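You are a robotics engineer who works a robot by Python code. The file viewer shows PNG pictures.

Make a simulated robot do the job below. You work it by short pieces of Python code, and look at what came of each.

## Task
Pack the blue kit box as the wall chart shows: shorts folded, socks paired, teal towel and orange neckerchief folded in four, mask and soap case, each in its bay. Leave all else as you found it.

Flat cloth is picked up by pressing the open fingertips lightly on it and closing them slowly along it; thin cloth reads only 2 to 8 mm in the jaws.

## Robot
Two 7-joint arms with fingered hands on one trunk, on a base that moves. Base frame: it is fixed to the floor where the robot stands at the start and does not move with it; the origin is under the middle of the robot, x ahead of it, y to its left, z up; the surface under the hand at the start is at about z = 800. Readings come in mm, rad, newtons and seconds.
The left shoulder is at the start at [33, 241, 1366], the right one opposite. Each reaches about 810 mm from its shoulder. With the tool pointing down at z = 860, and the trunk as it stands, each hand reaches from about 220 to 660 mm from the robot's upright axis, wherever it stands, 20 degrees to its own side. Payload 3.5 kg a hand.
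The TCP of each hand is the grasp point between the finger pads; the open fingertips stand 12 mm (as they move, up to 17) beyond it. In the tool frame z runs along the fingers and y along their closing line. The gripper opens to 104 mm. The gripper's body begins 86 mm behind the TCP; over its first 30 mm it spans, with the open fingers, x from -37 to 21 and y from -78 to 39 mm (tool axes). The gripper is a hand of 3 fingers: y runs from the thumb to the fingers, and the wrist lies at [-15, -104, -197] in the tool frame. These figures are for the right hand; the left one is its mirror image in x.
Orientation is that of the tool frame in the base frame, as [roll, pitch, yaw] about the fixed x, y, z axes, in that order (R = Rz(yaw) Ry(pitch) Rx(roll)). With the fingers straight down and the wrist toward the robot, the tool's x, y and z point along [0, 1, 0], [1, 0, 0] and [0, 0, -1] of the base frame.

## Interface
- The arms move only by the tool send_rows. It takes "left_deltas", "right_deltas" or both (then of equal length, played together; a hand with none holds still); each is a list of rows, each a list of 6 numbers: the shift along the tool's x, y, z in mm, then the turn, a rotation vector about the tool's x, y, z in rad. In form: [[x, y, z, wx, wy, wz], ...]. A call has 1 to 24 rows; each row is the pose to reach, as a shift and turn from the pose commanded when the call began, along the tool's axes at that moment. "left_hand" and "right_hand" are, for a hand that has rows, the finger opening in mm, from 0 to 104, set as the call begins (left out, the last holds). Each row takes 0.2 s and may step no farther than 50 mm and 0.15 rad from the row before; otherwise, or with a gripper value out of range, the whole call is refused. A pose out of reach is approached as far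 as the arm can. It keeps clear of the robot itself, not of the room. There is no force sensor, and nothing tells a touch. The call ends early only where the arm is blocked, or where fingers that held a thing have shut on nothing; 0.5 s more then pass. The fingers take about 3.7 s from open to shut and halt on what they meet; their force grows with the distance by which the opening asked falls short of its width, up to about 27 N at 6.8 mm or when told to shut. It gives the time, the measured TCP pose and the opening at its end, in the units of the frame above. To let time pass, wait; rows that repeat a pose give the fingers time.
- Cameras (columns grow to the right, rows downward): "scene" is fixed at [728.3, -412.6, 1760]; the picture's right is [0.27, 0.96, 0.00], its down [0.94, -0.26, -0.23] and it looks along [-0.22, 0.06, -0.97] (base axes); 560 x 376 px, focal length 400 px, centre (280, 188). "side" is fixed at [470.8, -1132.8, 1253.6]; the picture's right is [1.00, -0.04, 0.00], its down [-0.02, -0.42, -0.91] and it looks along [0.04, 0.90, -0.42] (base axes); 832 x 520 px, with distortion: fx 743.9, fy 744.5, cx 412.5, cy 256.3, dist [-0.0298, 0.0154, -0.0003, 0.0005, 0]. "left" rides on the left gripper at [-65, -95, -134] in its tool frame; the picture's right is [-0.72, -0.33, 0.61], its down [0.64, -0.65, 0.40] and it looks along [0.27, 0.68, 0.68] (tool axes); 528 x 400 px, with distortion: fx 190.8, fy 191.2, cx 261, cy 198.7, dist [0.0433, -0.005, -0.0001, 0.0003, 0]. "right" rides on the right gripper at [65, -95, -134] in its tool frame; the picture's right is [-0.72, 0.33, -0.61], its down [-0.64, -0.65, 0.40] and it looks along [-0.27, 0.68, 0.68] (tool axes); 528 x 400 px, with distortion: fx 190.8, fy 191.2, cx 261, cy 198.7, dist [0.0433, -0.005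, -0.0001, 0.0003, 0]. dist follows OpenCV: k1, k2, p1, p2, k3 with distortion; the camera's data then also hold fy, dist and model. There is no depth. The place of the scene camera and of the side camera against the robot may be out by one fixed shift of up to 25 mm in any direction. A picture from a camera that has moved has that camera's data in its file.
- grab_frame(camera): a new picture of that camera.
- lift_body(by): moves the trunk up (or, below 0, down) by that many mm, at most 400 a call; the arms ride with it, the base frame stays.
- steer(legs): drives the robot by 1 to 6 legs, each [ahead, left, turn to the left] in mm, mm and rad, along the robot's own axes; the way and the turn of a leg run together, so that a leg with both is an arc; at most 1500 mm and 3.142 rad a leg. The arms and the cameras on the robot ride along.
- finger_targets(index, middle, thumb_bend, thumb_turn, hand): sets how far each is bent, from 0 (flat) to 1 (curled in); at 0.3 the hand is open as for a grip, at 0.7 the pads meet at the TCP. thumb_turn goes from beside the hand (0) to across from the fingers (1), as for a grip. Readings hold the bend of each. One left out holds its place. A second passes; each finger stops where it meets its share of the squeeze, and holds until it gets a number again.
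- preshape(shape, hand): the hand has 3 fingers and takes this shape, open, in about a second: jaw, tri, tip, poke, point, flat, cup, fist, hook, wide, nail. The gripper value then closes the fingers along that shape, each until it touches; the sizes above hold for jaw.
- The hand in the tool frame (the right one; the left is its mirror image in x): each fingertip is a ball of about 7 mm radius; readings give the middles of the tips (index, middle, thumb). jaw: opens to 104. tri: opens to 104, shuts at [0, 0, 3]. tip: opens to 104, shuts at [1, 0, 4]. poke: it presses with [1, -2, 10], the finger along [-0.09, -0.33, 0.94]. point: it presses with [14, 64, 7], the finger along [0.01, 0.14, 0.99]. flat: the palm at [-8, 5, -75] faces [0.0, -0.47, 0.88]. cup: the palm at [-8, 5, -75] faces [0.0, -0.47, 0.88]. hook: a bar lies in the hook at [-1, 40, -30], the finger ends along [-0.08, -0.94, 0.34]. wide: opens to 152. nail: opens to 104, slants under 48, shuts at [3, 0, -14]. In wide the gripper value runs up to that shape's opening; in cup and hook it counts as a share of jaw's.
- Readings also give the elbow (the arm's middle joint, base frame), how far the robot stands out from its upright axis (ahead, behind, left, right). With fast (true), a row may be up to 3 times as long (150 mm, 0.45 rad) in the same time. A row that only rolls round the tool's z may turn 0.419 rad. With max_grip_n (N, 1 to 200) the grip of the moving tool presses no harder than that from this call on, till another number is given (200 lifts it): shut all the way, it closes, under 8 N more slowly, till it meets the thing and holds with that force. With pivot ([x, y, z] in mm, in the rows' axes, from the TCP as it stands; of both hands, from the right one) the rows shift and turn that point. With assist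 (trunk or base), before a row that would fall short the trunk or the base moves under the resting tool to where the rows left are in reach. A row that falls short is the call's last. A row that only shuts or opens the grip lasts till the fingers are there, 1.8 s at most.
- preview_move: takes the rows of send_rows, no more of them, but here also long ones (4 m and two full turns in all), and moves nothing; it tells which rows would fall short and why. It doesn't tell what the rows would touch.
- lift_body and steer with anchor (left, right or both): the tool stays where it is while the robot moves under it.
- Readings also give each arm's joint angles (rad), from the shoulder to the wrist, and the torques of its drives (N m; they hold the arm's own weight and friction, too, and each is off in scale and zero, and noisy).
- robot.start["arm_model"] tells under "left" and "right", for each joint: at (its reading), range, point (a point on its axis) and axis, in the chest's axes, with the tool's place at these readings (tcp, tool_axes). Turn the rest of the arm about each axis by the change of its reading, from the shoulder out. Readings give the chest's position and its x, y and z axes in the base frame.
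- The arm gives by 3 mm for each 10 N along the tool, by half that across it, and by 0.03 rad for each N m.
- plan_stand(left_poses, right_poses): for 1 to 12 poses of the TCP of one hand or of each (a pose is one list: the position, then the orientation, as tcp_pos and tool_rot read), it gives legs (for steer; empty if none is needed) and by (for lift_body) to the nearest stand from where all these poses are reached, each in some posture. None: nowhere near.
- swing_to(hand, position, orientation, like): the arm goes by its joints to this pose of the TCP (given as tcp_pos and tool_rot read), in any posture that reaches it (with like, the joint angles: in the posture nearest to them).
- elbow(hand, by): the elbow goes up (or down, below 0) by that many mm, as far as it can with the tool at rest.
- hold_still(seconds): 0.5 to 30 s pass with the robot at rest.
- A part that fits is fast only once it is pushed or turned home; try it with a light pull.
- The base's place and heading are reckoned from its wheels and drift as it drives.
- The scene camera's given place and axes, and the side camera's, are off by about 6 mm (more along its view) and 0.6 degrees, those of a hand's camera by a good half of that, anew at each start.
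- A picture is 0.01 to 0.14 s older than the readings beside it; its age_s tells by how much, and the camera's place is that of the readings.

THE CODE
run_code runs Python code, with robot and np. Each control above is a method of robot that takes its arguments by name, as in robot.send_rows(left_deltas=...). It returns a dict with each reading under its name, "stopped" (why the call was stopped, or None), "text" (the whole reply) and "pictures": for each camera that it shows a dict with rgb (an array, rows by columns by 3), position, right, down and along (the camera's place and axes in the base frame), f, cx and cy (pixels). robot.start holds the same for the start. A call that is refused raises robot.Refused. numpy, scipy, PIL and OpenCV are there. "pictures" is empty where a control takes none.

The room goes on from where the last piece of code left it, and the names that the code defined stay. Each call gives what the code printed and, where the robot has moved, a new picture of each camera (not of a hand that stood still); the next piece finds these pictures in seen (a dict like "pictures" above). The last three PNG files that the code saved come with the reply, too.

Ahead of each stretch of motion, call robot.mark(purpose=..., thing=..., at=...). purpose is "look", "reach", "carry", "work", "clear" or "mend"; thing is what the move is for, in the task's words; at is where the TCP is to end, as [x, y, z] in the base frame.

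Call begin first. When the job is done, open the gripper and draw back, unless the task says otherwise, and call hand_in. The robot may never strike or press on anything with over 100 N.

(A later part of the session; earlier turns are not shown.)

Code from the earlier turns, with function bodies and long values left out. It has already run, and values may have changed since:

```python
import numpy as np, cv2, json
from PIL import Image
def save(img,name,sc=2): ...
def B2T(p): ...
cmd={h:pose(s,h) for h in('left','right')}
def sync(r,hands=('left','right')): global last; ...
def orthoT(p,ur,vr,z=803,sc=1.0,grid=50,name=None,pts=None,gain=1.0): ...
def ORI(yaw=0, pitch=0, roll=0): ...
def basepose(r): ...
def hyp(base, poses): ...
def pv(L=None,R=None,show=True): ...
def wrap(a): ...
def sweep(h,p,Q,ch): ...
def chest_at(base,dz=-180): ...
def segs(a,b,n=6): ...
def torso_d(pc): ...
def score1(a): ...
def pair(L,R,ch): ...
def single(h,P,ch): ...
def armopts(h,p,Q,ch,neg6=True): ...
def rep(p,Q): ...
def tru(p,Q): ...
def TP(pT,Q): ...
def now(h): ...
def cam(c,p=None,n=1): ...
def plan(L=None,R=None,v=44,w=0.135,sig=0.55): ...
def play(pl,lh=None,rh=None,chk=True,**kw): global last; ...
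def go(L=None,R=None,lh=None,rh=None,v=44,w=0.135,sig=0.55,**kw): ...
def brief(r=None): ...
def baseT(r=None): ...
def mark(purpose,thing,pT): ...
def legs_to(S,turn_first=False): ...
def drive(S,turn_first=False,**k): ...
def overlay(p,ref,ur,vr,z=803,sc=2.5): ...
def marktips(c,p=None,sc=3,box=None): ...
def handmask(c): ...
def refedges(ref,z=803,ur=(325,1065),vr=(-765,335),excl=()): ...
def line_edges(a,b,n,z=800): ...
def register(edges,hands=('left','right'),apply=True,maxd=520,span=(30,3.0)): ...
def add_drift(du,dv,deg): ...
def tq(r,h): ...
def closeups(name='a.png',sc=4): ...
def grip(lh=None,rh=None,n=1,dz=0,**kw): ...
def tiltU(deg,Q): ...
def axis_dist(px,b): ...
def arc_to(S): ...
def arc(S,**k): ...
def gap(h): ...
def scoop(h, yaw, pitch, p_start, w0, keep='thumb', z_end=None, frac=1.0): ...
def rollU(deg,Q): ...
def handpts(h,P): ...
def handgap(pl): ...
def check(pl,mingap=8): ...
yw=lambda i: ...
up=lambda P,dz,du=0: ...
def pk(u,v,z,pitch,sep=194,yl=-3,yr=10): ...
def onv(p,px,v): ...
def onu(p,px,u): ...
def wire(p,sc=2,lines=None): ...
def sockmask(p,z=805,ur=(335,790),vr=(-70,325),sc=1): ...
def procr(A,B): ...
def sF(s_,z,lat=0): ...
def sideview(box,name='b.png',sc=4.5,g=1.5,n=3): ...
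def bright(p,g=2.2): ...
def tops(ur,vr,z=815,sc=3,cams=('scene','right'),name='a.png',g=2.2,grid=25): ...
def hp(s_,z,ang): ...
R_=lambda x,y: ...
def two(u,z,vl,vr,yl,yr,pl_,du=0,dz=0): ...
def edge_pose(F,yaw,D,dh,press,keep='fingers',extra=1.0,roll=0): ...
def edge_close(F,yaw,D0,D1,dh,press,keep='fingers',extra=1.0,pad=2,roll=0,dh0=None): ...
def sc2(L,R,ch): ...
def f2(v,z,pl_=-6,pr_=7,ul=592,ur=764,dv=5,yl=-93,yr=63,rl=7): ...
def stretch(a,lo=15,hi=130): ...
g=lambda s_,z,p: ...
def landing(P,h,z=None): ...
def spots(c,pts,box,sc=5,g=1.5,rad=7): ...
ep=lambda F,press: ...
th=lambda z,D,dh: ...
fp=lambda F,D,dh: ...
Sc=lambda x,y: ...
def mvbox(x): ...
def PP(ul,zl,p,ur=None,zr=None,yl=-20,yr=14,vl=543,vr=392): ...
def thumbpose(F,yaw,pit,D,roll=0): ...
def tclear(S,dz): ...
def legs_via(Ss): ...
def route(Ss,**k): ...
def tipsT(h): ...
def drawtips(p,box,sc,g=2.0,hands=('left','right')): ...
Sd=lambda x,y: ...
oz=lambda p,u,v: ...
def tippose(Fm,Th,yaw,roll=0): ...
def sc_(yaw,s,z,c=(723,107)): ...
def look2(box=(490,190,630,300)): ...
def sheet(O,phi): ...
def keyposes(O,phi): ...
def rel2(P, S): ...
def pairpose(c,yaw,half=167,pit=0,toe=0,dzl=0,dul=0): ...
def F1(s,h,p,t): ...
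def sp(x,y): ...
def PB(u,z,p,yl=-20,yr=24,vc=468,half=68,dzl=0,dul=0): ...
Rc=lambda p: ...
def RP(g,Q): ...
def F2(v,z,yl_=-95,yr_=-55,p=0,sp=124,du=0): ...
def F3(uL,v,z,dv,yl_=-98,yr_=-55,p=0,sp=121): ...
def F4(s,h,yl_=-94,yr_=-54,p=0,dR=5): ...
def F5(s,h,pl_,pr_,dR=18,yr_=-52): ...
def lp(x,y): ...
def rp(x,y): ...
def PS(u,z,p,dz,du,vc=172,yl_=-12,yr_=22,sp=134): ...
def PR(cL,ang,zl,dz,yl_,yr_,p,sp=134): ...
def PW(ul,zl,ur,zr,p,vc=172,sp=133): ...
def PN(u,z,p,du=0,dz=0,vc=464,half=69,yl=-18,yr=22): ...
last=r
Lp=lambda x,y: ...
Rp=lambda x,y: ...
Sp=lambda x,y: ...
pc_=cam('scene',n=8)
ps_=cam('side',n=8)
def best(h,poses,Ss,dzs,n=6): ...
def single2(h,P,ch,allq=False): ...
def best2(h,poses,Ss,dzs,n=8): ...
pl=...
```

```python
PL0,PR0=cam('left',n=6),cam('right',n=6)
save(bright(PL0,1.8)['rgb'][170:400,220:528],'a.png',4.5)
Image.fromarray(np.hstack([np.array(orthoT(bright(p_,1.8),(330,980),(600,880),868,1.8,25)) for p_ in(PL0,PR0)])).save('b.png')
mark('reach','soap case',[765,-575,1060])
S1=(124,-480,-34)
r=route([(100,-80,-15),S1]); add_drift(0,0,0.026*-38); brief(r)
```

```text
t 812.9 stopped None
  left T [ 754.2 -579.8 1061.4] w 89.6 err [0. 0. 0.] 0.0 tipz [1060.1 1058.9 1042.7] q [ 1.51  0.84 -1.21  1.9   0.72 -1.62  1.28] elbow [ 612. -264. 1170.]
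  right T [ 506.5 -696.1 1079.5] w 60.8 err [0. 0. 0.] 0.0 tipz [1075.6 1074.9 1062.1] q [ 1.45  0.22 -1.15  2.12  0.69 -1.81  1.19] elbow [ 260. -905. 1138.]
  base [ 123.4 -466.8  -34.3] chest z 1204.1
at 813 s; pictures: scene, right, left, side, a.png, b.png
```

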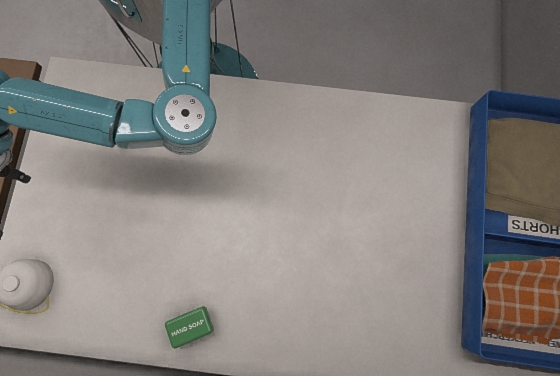

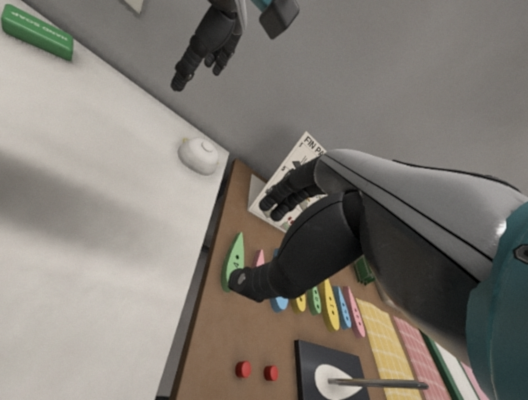

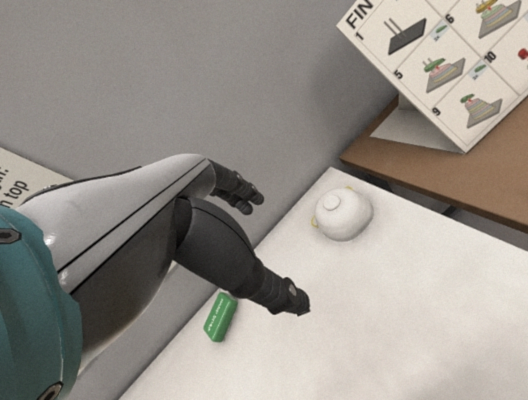

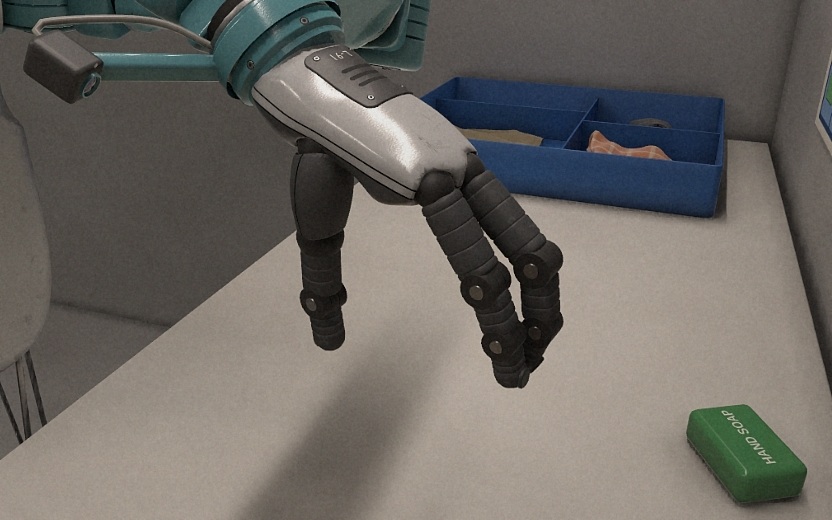

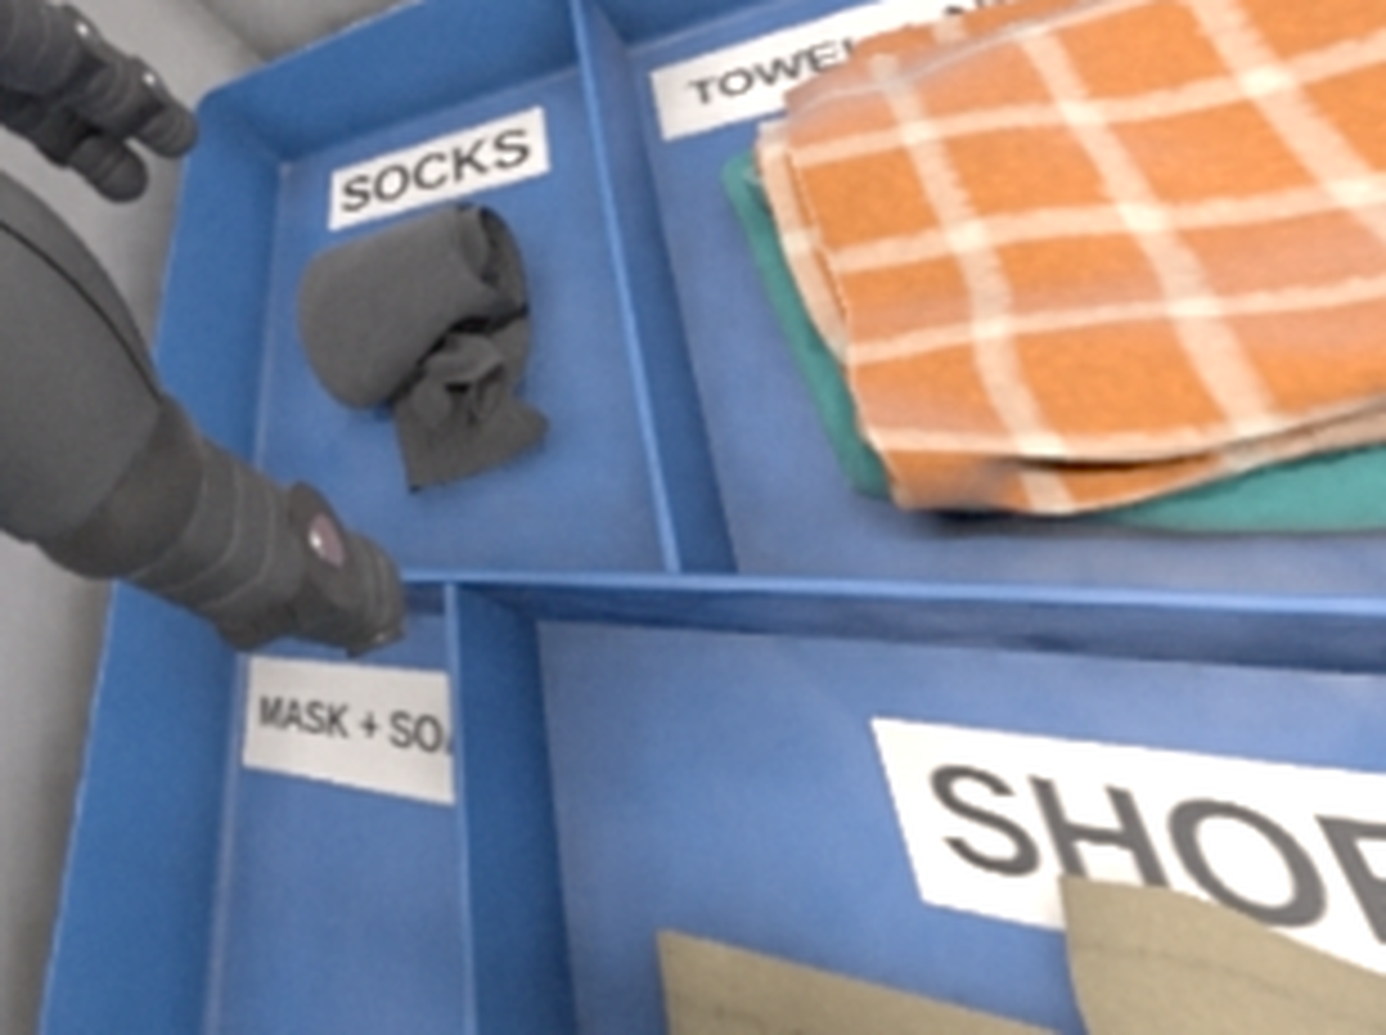

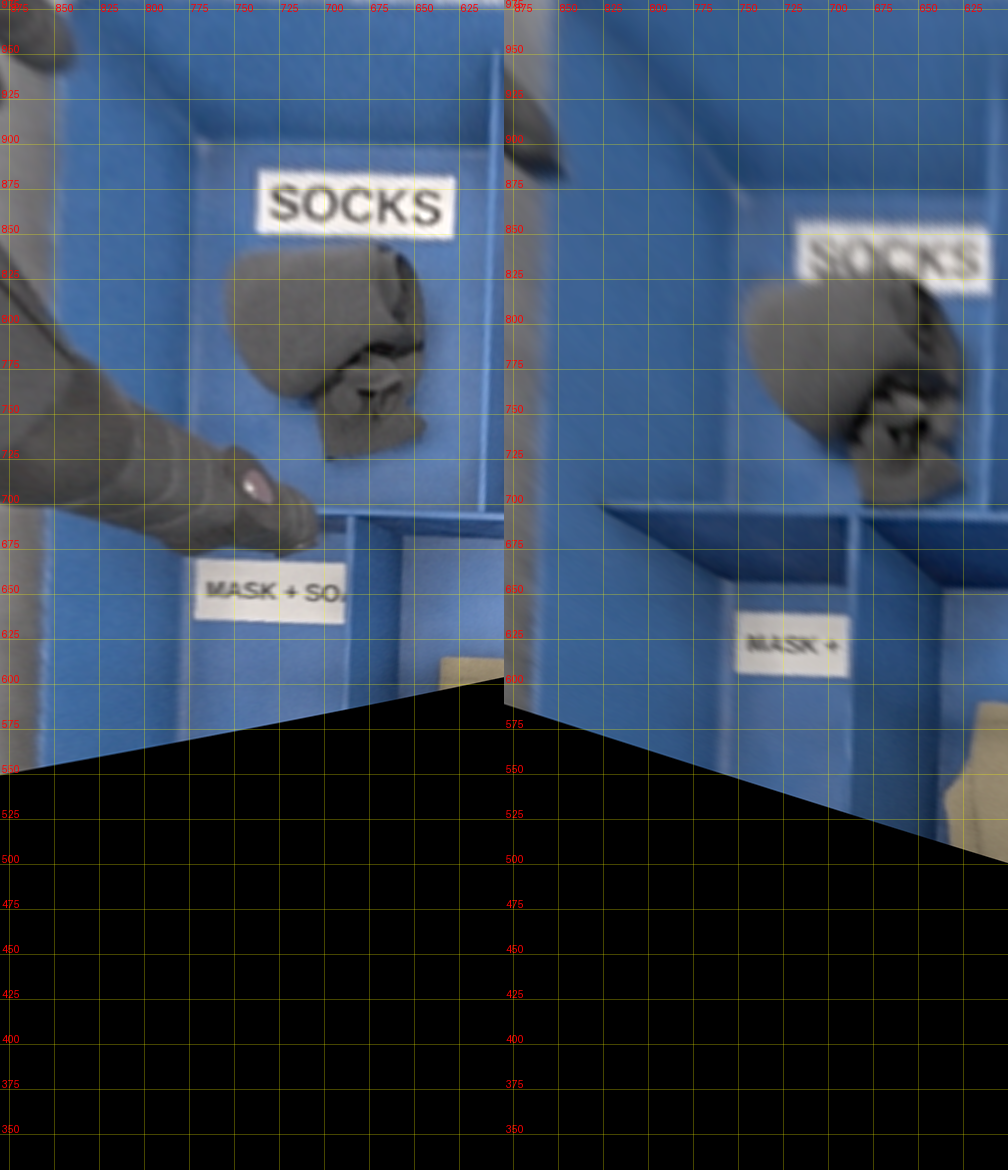

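```python
pl_,pr_=cam('left',n=4),cam('right',n=4)
PL1,PR1=pl_,pr_
Image.fromarray(np.hstack([np.array(orthoT(bright(p_,1.2),(870,1050),(-370,-190),832,2.6,20)) for p_ in(pc_,ps_,pl_)])).save('a.png')
Image.fromarray(np.hstack([np.array(orthoT(bright(p_,1.2),(820,1020),(-770,-570),800,2.5,20)) for p_ in(pc_,pl_,pr_)])).save('b.png')
save(np.hstack([bright(pl_,1.2)['rgb'][170:260,295:395],bright(pr_,1.2)['rgb'][110:200,150:250]]),'c.png',8)
r=robot.lift_body(by=-68); sync(r); brief(r)
```

```text
t 814.3 stopped None
  left T [ 753.5 -580.9  994.8] w 89.6 err [0. 0. 0.] 0.0 tipz [993.6 992.4 976. ] q [ 1.18  0.67 -0.66  2.    0.45 -1.88  1.  ] elbow [ 611. -304. 1014.]
  right T [ 506.1 -697.6 1013. ] w 60.8 err [0. 0. 0.] 0.0 tipz [1009.  1008.3  995.6] q [ 1.32  0.1  -0.98  2.18  0.52 -2.01  1.04] elbow [ 287. -881. 1016.]
  base [ 123.6 -469.2  -34.6] chest z 1135.7
at 814 s; pictures: scene, right, left, side, a.png, b.png, c.png
```

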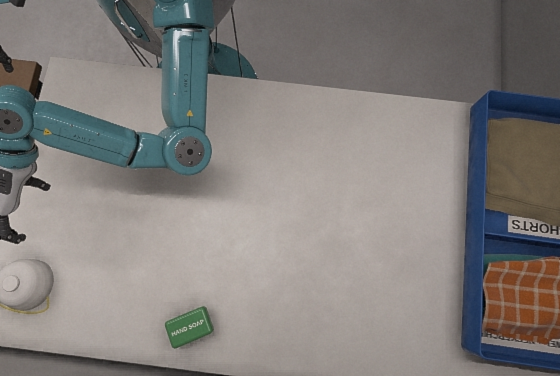

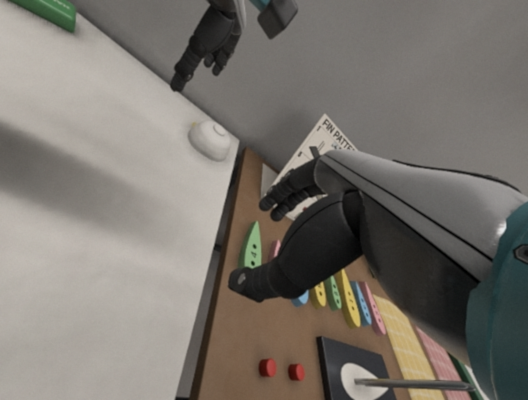

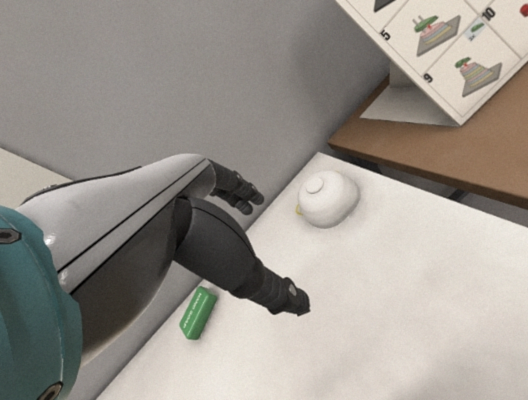

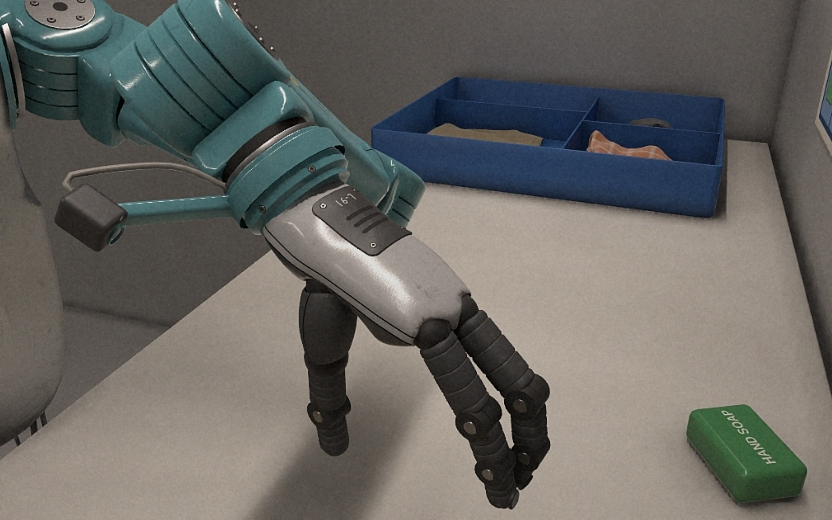

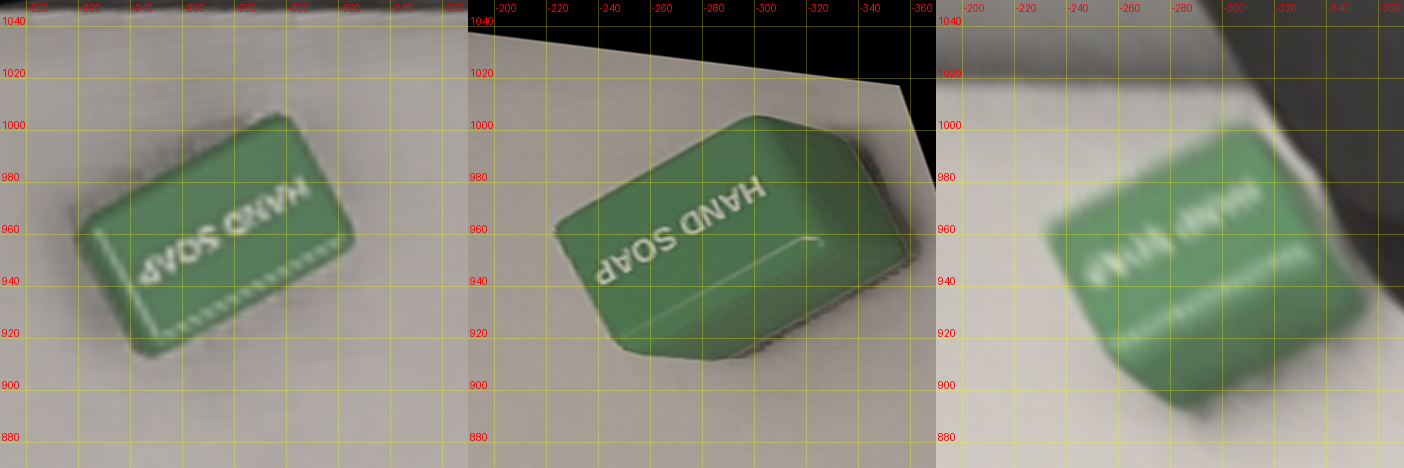

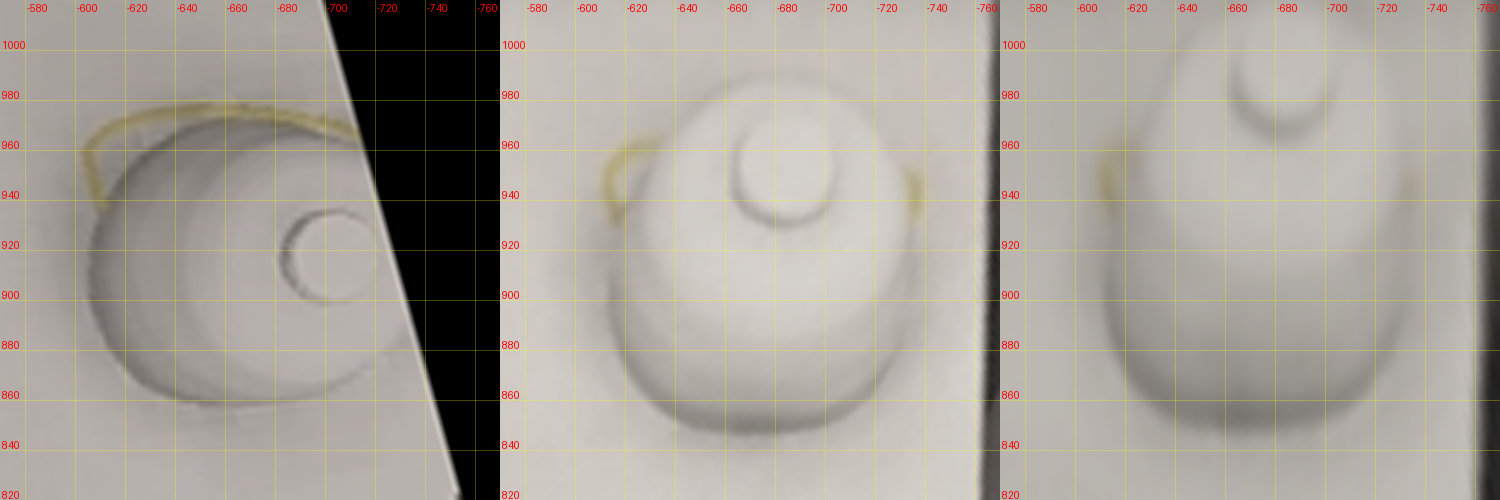

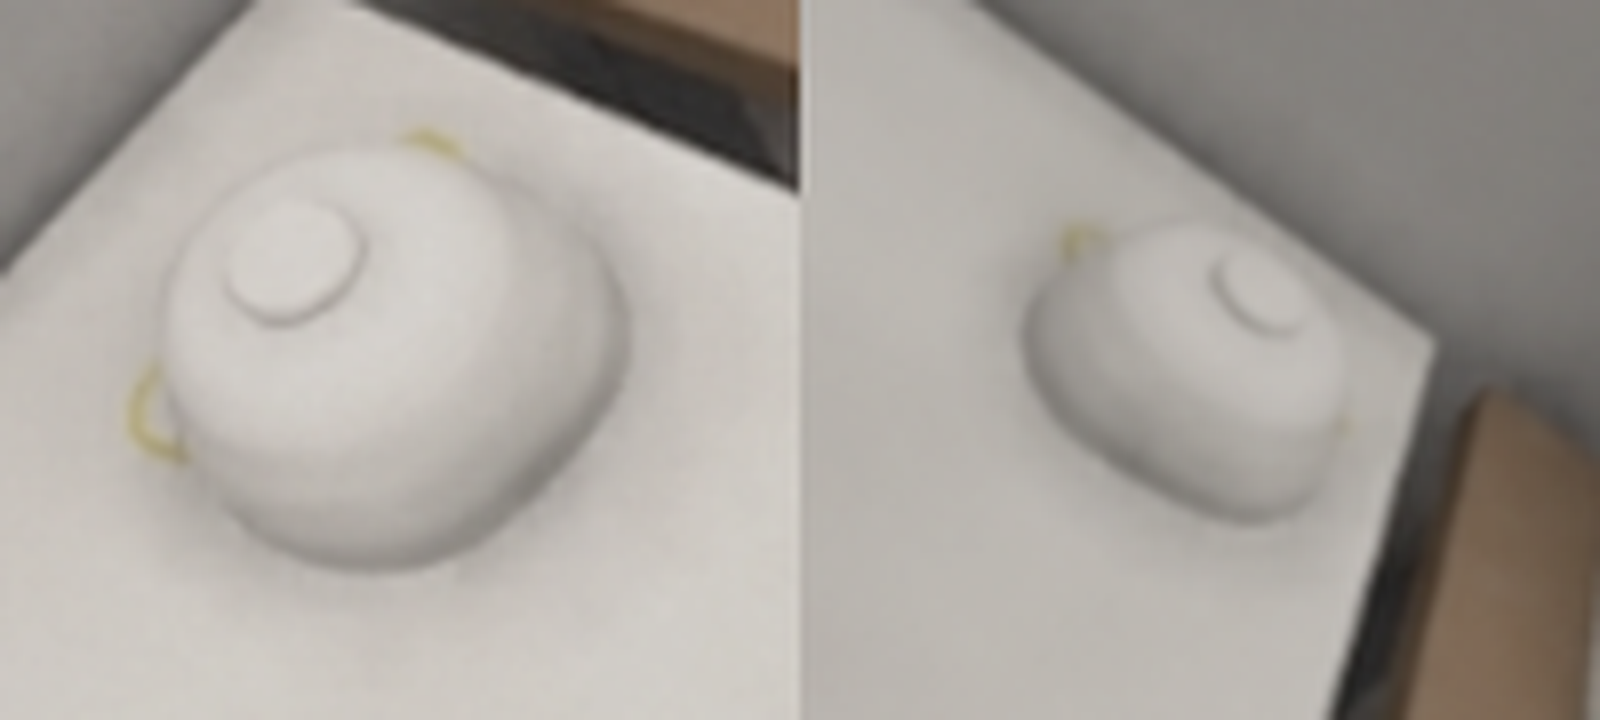

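```python
mark('reach','soap case',[956,-281,868])
QS=ORI(29,8,10)
pl=plan([TP([900,-350,945],ORI(20,9,7)),TP([950,-286,895],QS),TP([955,-284,868],QS)],v=[44,32,14],sig=0.7); print(len(pl['left']))
play(pl); brief(); print(tipsT('left').round())
pl_=cam('left',n=4); ps_=cam('side',n=3); pc2=cam('scene',n=3)
Image.fromarray(np.hstack([np.array(orthoT(bright(p_,1.2),(870,1050),(-370,-190),832,2.6,20)) for p_ in(pc2,pl_)])).save('a.png')
```

```text
14
t 818.2 stopped None
  left T [ 955.5 -282.7  866.9] w 89.6 err [ 0.5  1.3 -1.1] 0.004 tipz [862.6 864.6 850.1] q [ 1.08  0.87 -0.56  1.08  0.23 -1.45  0.99] elbow [ 601. -239. 1020.]
  right T [ 506.3 -697.9 1011.2] w 60.8 err [ 0.2 -0.2 -1.8] 0.002 tipz [1007.1 1006.4  993.9] q [ 1.31  0.1  -0.98  2.18  0.52 -2.01  1.04] elbow [ 286. -882. 1015.]
  base [ 123.7 -469.2  -34.6] chest z 1135.9
[[1004. -263.  870.]
 [ 995. -248.  872.]
 [ 910. -307.  857.]]
at 818 s; pictures: scene, left, side, a.png
```

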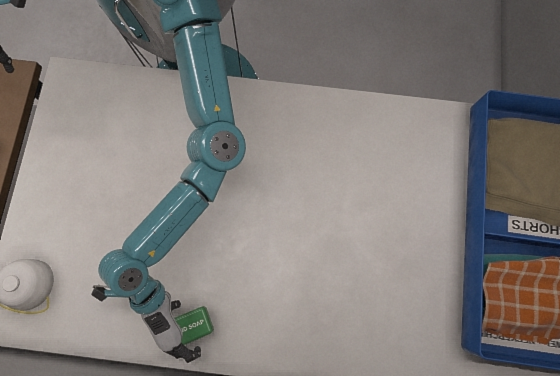

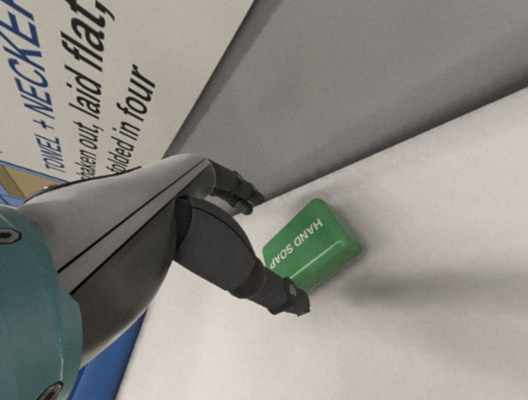

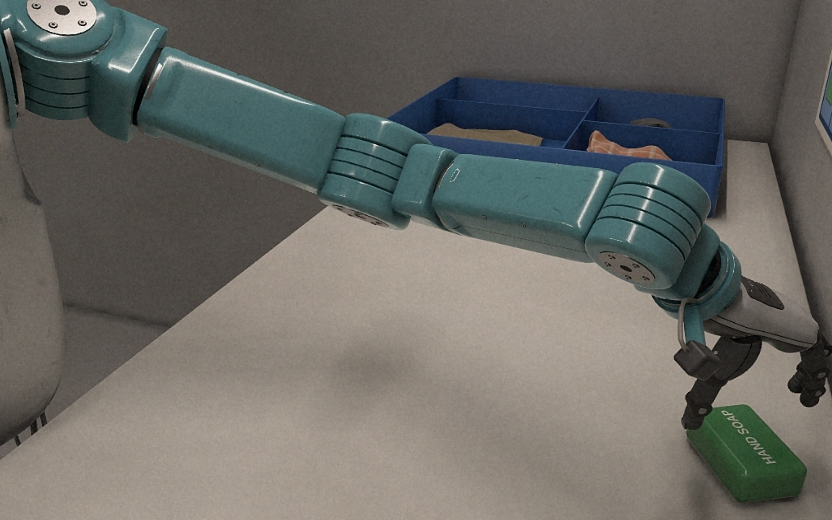

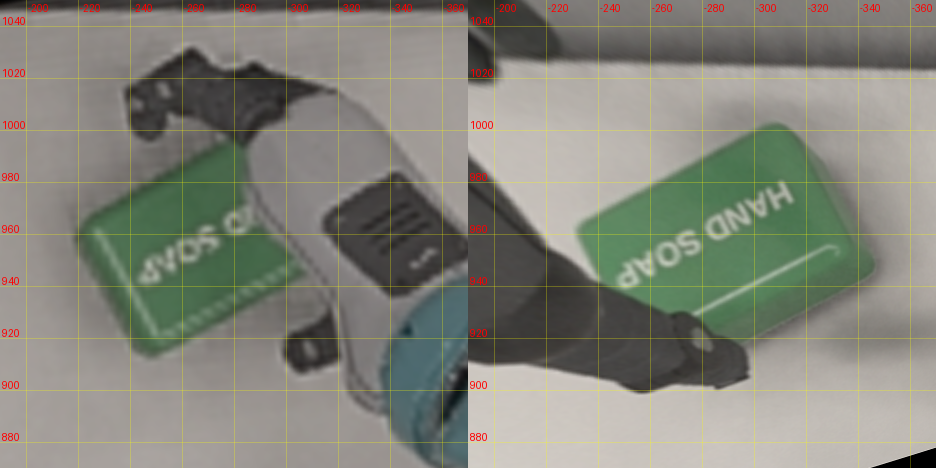

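```python
mark('reach','soap case',[959,-283,822])
QS=ORI(28,8,10)
go(L=[TP([958.5,-283.5,822.5],QS)],v=14,lh=80)
grip(lh=0,n=1,max_grip_n=14); brief(); print(last['left_grip_width'],tipsT('left').round())
```

```text
t 821.2 stopped None
  left T [ 958.8 -282.6  821.4] w 56.6 err [ 0.3  0.9 -1.1] 0.008 tipz [814.  816.8 807.1] q [ 1.04  0.84 -0.61  0.98  0.22 -1.33  1.03] elbow [ 599. -246. 1009.]
  right T [ 506.4 -698.  1011.2] w 60.8 err [ 0.2 -0.3 -1.8] 0.002 tipz [1007.1 1006.4  993.9] q [ 1.31  0.1  -0.98  2.18  0.52 -2.01  1.04] elbow [ 286. -882. 1016.]
  base [ 123.7 -469.2  -34.6] chest z 1136.0
56.6 [[ 992. -271.  821.]
 [ 985. -255.  824.]
 [ 926. -300.  814.]]
at 821 s; pictures: scene, left, side
```

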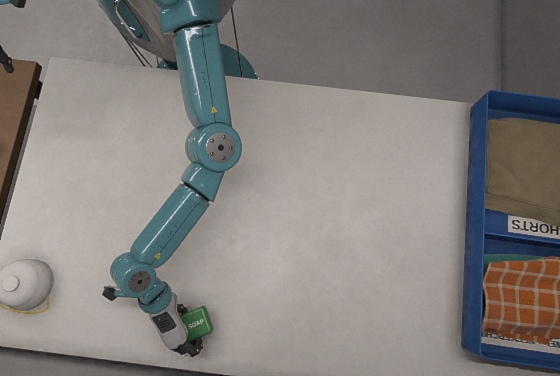

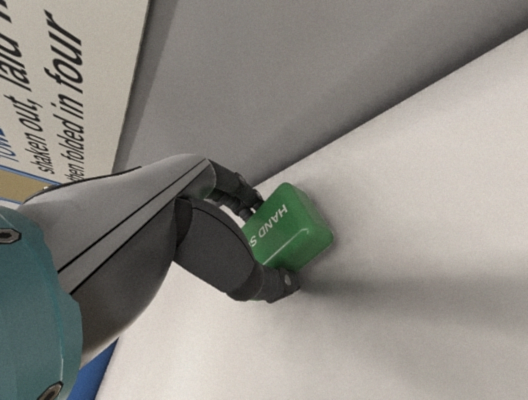

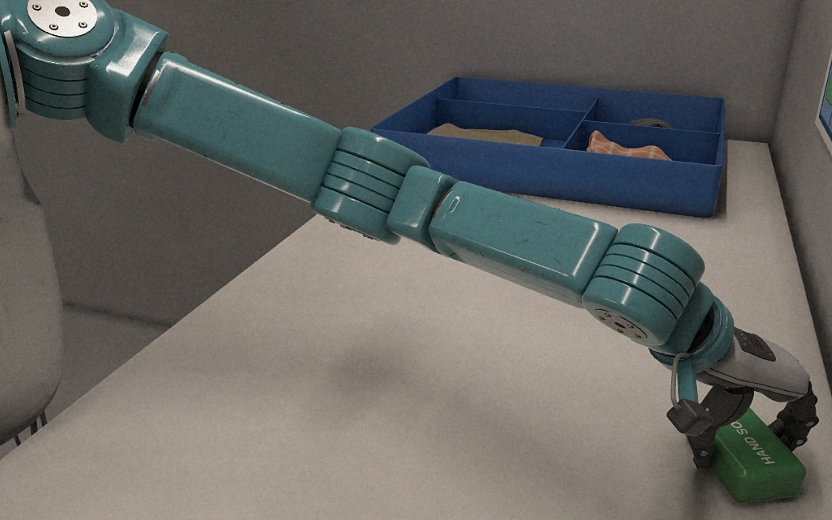

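```python
def relpose(S,a,l,z,yaw,p,r_o):
    h_=np.radians(S[2]); return TP([S[0]+a*np.cos(h_)-l*np.sin(h_),S[1]+a*np.sin(h_)+l*np.cos(h_),z],ORI(yaw+S[2],p,r_o))
S3=(120,340,45); ch=chest_at(S3,-160)
RM=TP([600,760,836],ORI(15,0,12)); RM2=TP([590,750,950],ORI(15,0,12))
for a_,l_ in((340,200),(370,200),(400,220),(380,260),(420,180)):
    for z_ in (950,980):
        for y_ in(-30,-10):
            P=relpose(S3,a_,l_,z_,y_,8,10)
            print(a_,l_,z_,y_,B2T(P[0]).round(),single2('left',P,ch),sc2(P,RM,ch),sc2(P,RM2,ch))
```

```text
340 200 950 -30 [200. 721. 950.] (-999, None, None) (True, False) (True, False)
340 200 950 -10 [200. 721. 950.] (-999, None, None) (True, False) (True, False)
340 200 980 -30 [200. 721. 980.] (-999, None, None) (True, False) (True, False)
340 200 980 -10 [200. 721. 980.] (-999, None, None) (True, False) (True, False)
370 200 950 -30 [221. 742. 950.] (-999, None, None) (True, False) (True, False)
370 200 950 -10 [221. 742. 950.] (-999, None, None) (True, False) (True, False)
370 200 980 -30 [221. 742. 980.] (-999, None, None) (True, False) (True, False)
370 200 980 -10 [221. 742. 980.] (-999, None, None) (True, False) (True, False)
400 220 950 -30 [227. 778. 950.] (-999, None, None) (True, False) (True, False)
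400 220 950 -10 [227. 778. 950.] (-999, None, None) (True, False) (True, False)
400 220 980 -30 [227. 778. 980.] (-999, None, None) (True, False) (True, False)
400 220 980 -10 [227. 778. 980.] (-999, None, None) (True, False) (True, False)
380 260 950 -30 [185. 791. 950.] (-999, None, None) (True, False) (True, False)
380 260 950 -10 [185. 791. 950.] (-999, None, None) (True, False) (True, False)
380 260 980 -30 [185. 791. 980.] (-999, None, None) (True, False) (True, False)
380 260 980 -10 [185. 791. 980.] (-999, None, None) (True, False) (True, False)
420 180 950 -30 [270. 764. 950.] (-999, None, None) (True, False) (True, False)
420 180 950 -10 [270. 764. 950.] (-999, None, None) (True, False) (True, False)
420 180 980 -30 [270. 764. 980.] (-999, None, None) (True, False) (True, False)
420 180 980 -10 [270. 764. 980.] (-999, None, None) (True, False) (True, False)
at 821 s; pictures: none, as the robot has not moved
```

```python
out=[]
for S3 in ((120,340,45),(120,300,50),(115,300,60)):
  ch=chest_at(S3,-160)
  for a_ in (380,420,460,500):
    for l_ in(60,120,180,240):
      for z_ in (940,1000,1080):
        for y_ in(-45,-25):
          for p_ in (8,30):
            P=relpose(S3,a_,l_,z_,y_,p_,10); pT=B2T(P[0])
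            if pT[1]>770: continue
            s=single2('left',P,ch)
            if s[0]>20:
                s1=pair(P,RM,ch)[0]; s2=pair(P,RM2,ch)[0]
                out.append((round(min(s[0],s1,s2)),S3,a_,l_,z_,y_,p_,pT.round(),s[1],round(s1),round(s2)))
out.sort(key=lambda a:-a[0])
for o in out[:25]: print(o)
```

```text
(81, (115, 300, 60), 500, 60, 940, -45, 8, array([293., 763., 940.]), array([ 0.53,  0.17, -0.42,  2.11,  0.38, -1.57, -0.18]), 81, 81)
(76, (115, 300, 60), 500, 60, 940, -25, 8, array([293., 763., 940.]), array([ 0.73,  0.36, -0.8 ,  2.13,  0.22, -1.61,  0.48]), 76, 76)
(76, (115, 300, 60), 500, 60, 1080, -45, 8, array([ 293.,  763., 1080.]), array([ 2.39,  0.63, -2.17,  2.14,  1.17, -0.67,  0.96]), 76, 76)
(72, (115, 300, 60), 500, 60, 1000, -45, 8, array([ 293.,  763., 1000.]), array([ 0.8 ,  0.35, -0.57,  2.15,  0.58, -1.63,  0.1 ]), 72, 72)
(71, (120, 300, 50), 500, 120, 940, -45, 8, array([330., 761., 940.]), array([ 0.45,  0.17, -0.19,  2.16,  0.47, -1.62, -0.37]), 71, 71)
(71, (115, 300, 60), 500, 60, 1080, -25, 8, array([ 293.,  763., 1080.]), array([ 2.31,  0.54, -2.03,  2.16,  1.08, -1.05,  1.35]), 71, 71)
(66, (115, 300, 60), 500, 60, 1000, -25, 8, array([ 293.,  763., 1000.]), array([ 1.08,  0.49, -0.98,  2.17,  0.49, -1.68,  0.73]), 68, 68)
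(62, (120, 300, 50), 500, 120, 1000, -45, 8, array([ 330.,  761., 1000.]), array([ 0.67,  0.38, -0.34,  2.2 ,  0.66, -1.67, -0.08]), 62, 62)
(61, (115, 300, 60), 500, 60, 940, -45, 30, array([293., 763., 940.]), array([ 0.18, -0.  , -0.15,  2.21,  0.48, -1.16, -0.55]), 61, 61)
(60, (120, 300, 50), 500, 120, 940, -25, 8, array([330., 761., 940.]), array([ 0.4 ,  0.01, -0.25,  2.21,  0.04, -1.67, -0.18]), 60, 60)
(58, (120, 300, 50), 500, 120, 940, -45, 30, array([330., 761., 940.]), array([ 0.17, -0.04,  0.09,  2.22,  0.66, -1.28, -0.75]), 58, 58)
(52, (120, 300, 50), 500, 60, 940, -45, 30, array([376., 723., 940.]), array([ 0.17, -0.01, -0.16,  2.21,  0.47, -1.16, -0.55]), 52, 60)
(51, (120, 300, 50), 500, 120, 1000, -25, 8, array([ 330.,  761., 1000.]), array([ 0.79,  0.47, -0.6 ,  2.26,  0.44, -1.74,  0.41]), 51, 51)
(51, (115, 300, 60), 500, 60, 940, -25, 30, array([293., 763., 940.]), array([ 0.15,  0.04, -0.41,  2.26, -0.13, -1.09, -0.01]), 51, 51)
(50, (115, 300, 60), 460, 60, 940, -45, 8, array([274., 728., 940.]), array([ 0.33, -0.1 , -0.26,  2.26,  0.19, -1.71, -0.46]), 50, 50)
(47, (120, 300, 50), 500, 120, 1080, -45, 8, array([ 330.,  761., 1080.]), array([ 1.  ,  0.51, -0.45,  2.18,  0.89, -1.74,  0.15]), 66, 66)
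(47, (115, 300, 60), 460, 60, 940, -25, 8, array([274., 728., 940.]), array([ 0.35, -0.05, -0.47,  2.28, -0.13, -1.71, -0.06]), 47, 47)
(46, (120, 300, 50), 500, 60, 940, -25, 30, array([376., 723., 940.]), array([ 0.14,  0.03, -0.42,  2.26, -0.14, -1.09, -0.01]), 46, 50)
(45, (115, 300, 60), 460, 60, 1080, -45, 8, array([ 274.,  728., 1080.]), array([ 1.1 ,  0.45, -0.67,  2.29,  0.84, -1.78,  0.4 ]), 45, 45)
(43, (115, 300, 60), 500, 60, 1000, -45, 30, array([ 293.,  763., 1000.]), array([ 0.31, -0.09, -0.12,  2.3 ,  0.43, -1.4 , -0.51]), 43, 43)
(42, (120, 300, 50), 460, 60, 940, -45, 8, array([351., 692., 940.]), array([ 0.33, -0.11, -0.27,  2.27,  0.18, -1.71, -0.46]), 42, 49)
(42, (120, 300, 50), 500, 60, 1000, -45, 30, array([ 376.,  723., 1000.]), array([ 0.31, -0.09, -0.12,  2.31,  0.42, -1.4 , -0.51]), 42, 42)
(42, (115, 300, 60), 460, 60, 1080, -25, 8, array([ 274.,  728., 1080.]), array([ 2.17,  0.61, -1.83,  2.3 ,  1.04, -1.27,  1.37]), 42, 42)
(41, (115, 300, 60), 460, 60, 1000, -45, 8, array([ 274.,  728., 1000.]), array([ 0.66,  0.23, -0.48,  2.31,  0.47, -1.79,  0.02]), 41, 41)
(41, (115, 300, 60), 460, 120, 940, -45, 8, array([221., 758., 940.]), array([ 0.32, -0.13, -0.02,  2.31,  0.29, -1.79, -0.65]), 41, 41)
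at 821 s; pictures: none, as the robot has not moved
```

```python
S3=(118,285,52); ch=chest_at(S3,-160)
print([single2('right',TP([600,760,z],ORI(y,0,12)),ch)[0] for z in(836,950) for y in(0,10,20)],[single2('left',TP([440,760,z],ORI(0,8,10)),ch)[0] for z in(826,940)])
b=baseT(); P1=relpose(b,560,290,915,0,8,10); print(B2T(P1[0]))
mark('carry','soap case',B2T(P1[0]))
pl=plan([up(cmd['left'],45,-4),TP([920,-320,905],ORI(20,8,10)),P1],v=[16,32,42],sig=0.7); print(len(pl['left']),handgap(pl).round())
play(pl); brief(); print(last['left_grip_width'])
```

```text
[53, 81, 90, 83, 92, 100] [63, 63]
[ 744.84374694 -542.68568547  915.        ]
14 [401. 398. 393. 383. 362. 335. 304. 273. 245. 219. 186. 157. 138. 132.]
t 824.3 stopped None
  left T [ 749.5 -547.2  913.8] w 56.0 err [ 0.1  0.8 -1.2] 0.006 tipz [906.4 909.4 898.3] q [ 0.95  0.87 -0.69  2.08  0.52 -1.54  0.72] elbow [ 587. -232.  997.]
  right T [ 506.4 -698.  1011.1] w 60.8 err [ 0.2 -0.3 -1.9] 0.002 tipz [1007.  1006.3  993.8] q [ 1.31  0.1  -0.98  2.18  0.52 -2.01  1.04] elbow [ 286. -882. 1016.]
  base [ 123.7 -469.2  -34.6] chest z 1136.3
56.0
at 824 s; pictures: scene, left, side
```

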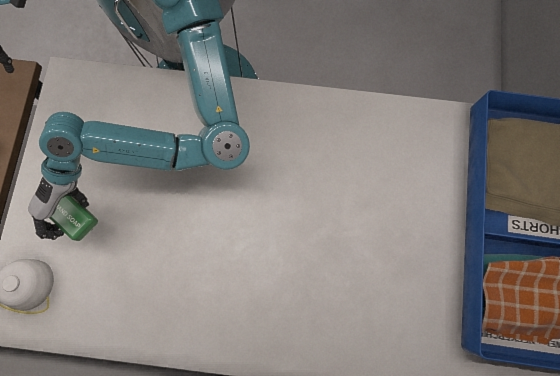

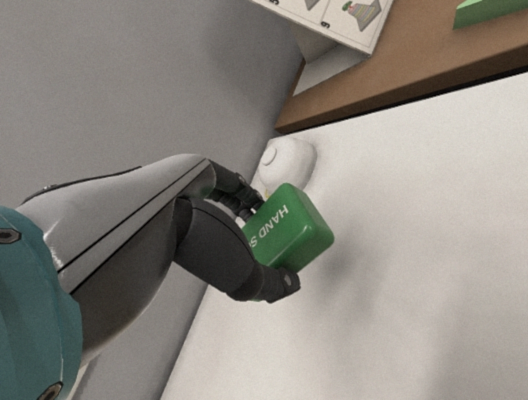

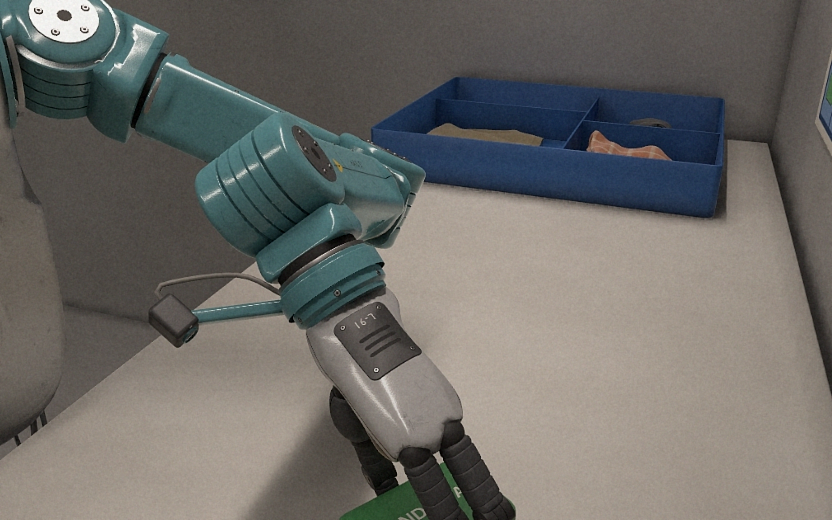

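```python
mark('reach','mask',[905,-672,905])
S2=(126,-490,20)
r=arc(S2); add_drift(0,0,0.026*54.6)
r=robot.preshape(shape='wide',hand='right'); sync(r); brief(r); print(r['right_grip_width'],r['right_fingertips'],r['left_grip_width'])
QM=ORI(4,0,12)
P2=relpose(baseT(),520,170,905,-25,8,10)
pl=plan([relpose(baseT(),535,220,908,-15,8,10),P2],[TP([800,-590,965],ORI(14,4,8)),TP([902,-672,912],QM)],v=[46,34],sig=0.7); print(len(pl['left']),handgap(pl).round())
play(pl); brief(); print(tipsT('right').round())
pr_=cam('right',n=4); pc2=cam('scene',n=3)
Image.fromarray(np.hstack([np.array(orthoT(bright(p_,1.2),(820,1020),(-770,-570),z_,2.5,20)) for p_,z_ in((pr_,801),(pr_,858))])).save('a.png')
```

```text
t 828.0 stopped None
  left T [551.  -23.7 913.5] w 56.0 err [0. 0. 0.] 0.0 tipz [906.1 909.7 898. ] q [ 0.95  0.87 -0.69  2.07  0.52 -1.54  0.73] elbow [199.  27. 997.]
  right T [ 533.1 -309.4 1011.1] w 149.8 err [0. 0. 0.] 0.0 tipz [1031.4 1030.3 1003.4] q [ 1.31  0.1  -0.98  2.18  0.52 -2.01  1.04] elbow [ 555. -596. 1016.]
  base [ 124.3 -488.9   19.9] chest z 1136.3
149.8 [[6.2, 82.0, -13.6], [-11.3, 81.3, -12.6], [0.6, -82.3, -13.5]] 56.0
15 [140. 164. 201. 230. 255. 284. 316. 350. 385. 416. 440. 453. 466. 477. 480.]
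t 832.1 stopped None
  left T [ 556.7 -152.4  904.6] w 56.0 err [ 1.1  0.  -0.4] 0.005 tipz [897.4 901.1 889.5] q [ 0.96  0.74 -0.79  2.22  0.57 -1.47  0.56] elbow [227.   5. 976.]
  right T [ 902.5 -671.4  912.6] w 152.0 err [0.5 0.6 0.6] 0.005 tipz [920.3 915.1 921. ] q [ 1.25  0.88 -0.73  1.17  1.03 -1.14  0.44] elbow [ 544. -829. 1049.]
  base [ 124.3 -488.9   19.9] chest z 1135.9
[[ 985. -663.  927.]
 [ 986. -679.  922.]
 [ 820. -681.  928.]]
at 832 s; pictures: scene, right, left, side, a.png
```

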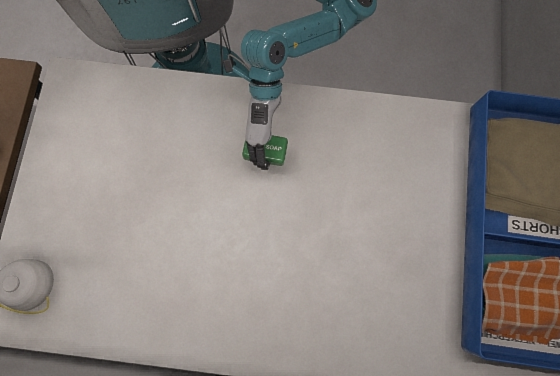

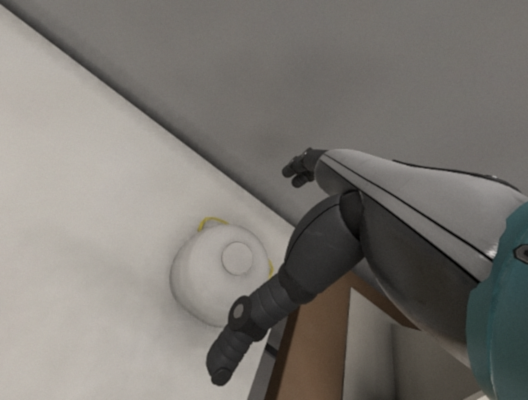

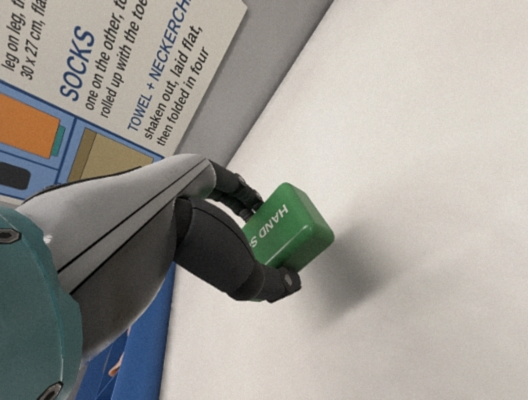

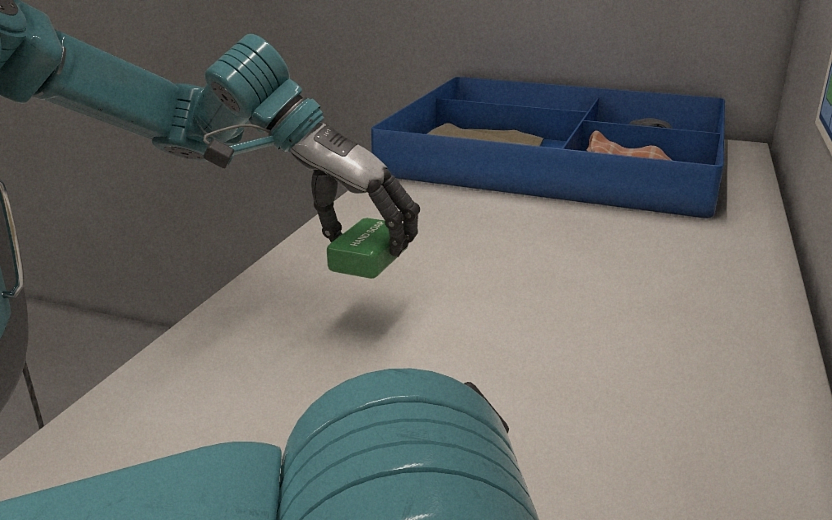

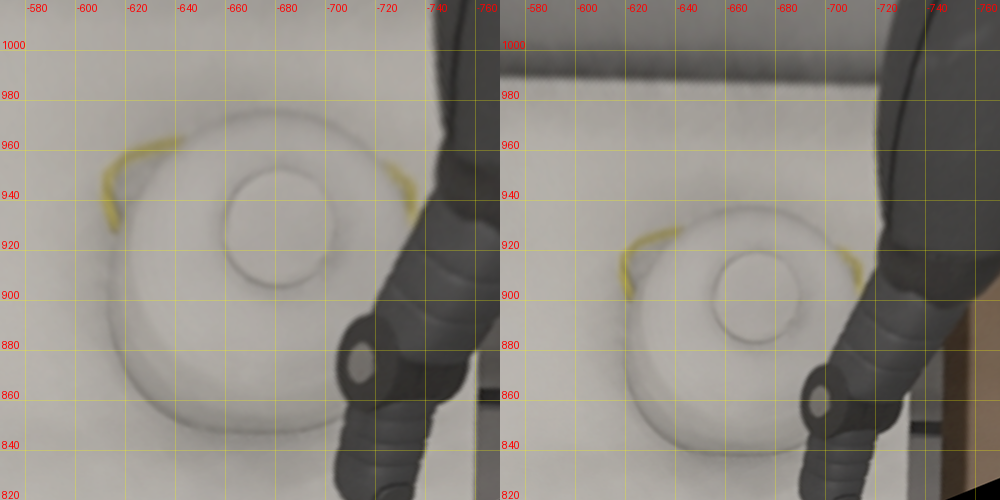

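```python
mark('reach','mask',[904,-673,818])
go(R=[TP([903.5,-674,860],QM),TP([903.5,-674,818.5],QM)],v=[22,12],rh=136)
print(last['right_grip_width'],tipsT('right').round())
pr_=cam('right',n=3); save(bright(pr_,1.2)['rgb'][100:400,100:400],'a.png',3)
grip(rh=0,n=1,max_grip_n=7); brief(); print(last['right_grip_width'],tipsT('right').round())
```

```text
137.9 [[ 978. -663.  826.]
 [ 979. -679.  823.]
 [ 827. -681.  827.]]
t 836.3 stopped None
  left T [ 556.7 -152.4  904.6] w 56.0 err [ 1.1  0.  -0.4] 0.005 tipz [897.4 901.1 888.9] q [ 0.96  0.74 -0.79  2.22  0.57 -1.47  0.56] elbow [227.   5. 976.]
  right T [ 904.6 -672.9  820.5] w 103.7 err [1.1 1.1 2. ] 0.004 tipz [811.9 807.9 811.4] q [ 1.1   0.82 -0.73  1.05  1.01 -0.94  0.38] elbow [ 536. -817. 1014.]
  base [ 124.4 -488.9   19.9] chest z 1135.9
103.7 [[ 961. -662.  819.]
 [ 962. -679.  815.]
 [ 846. -676.  818.]]
at 836 s; pictures: scene, right, side, a.png
```

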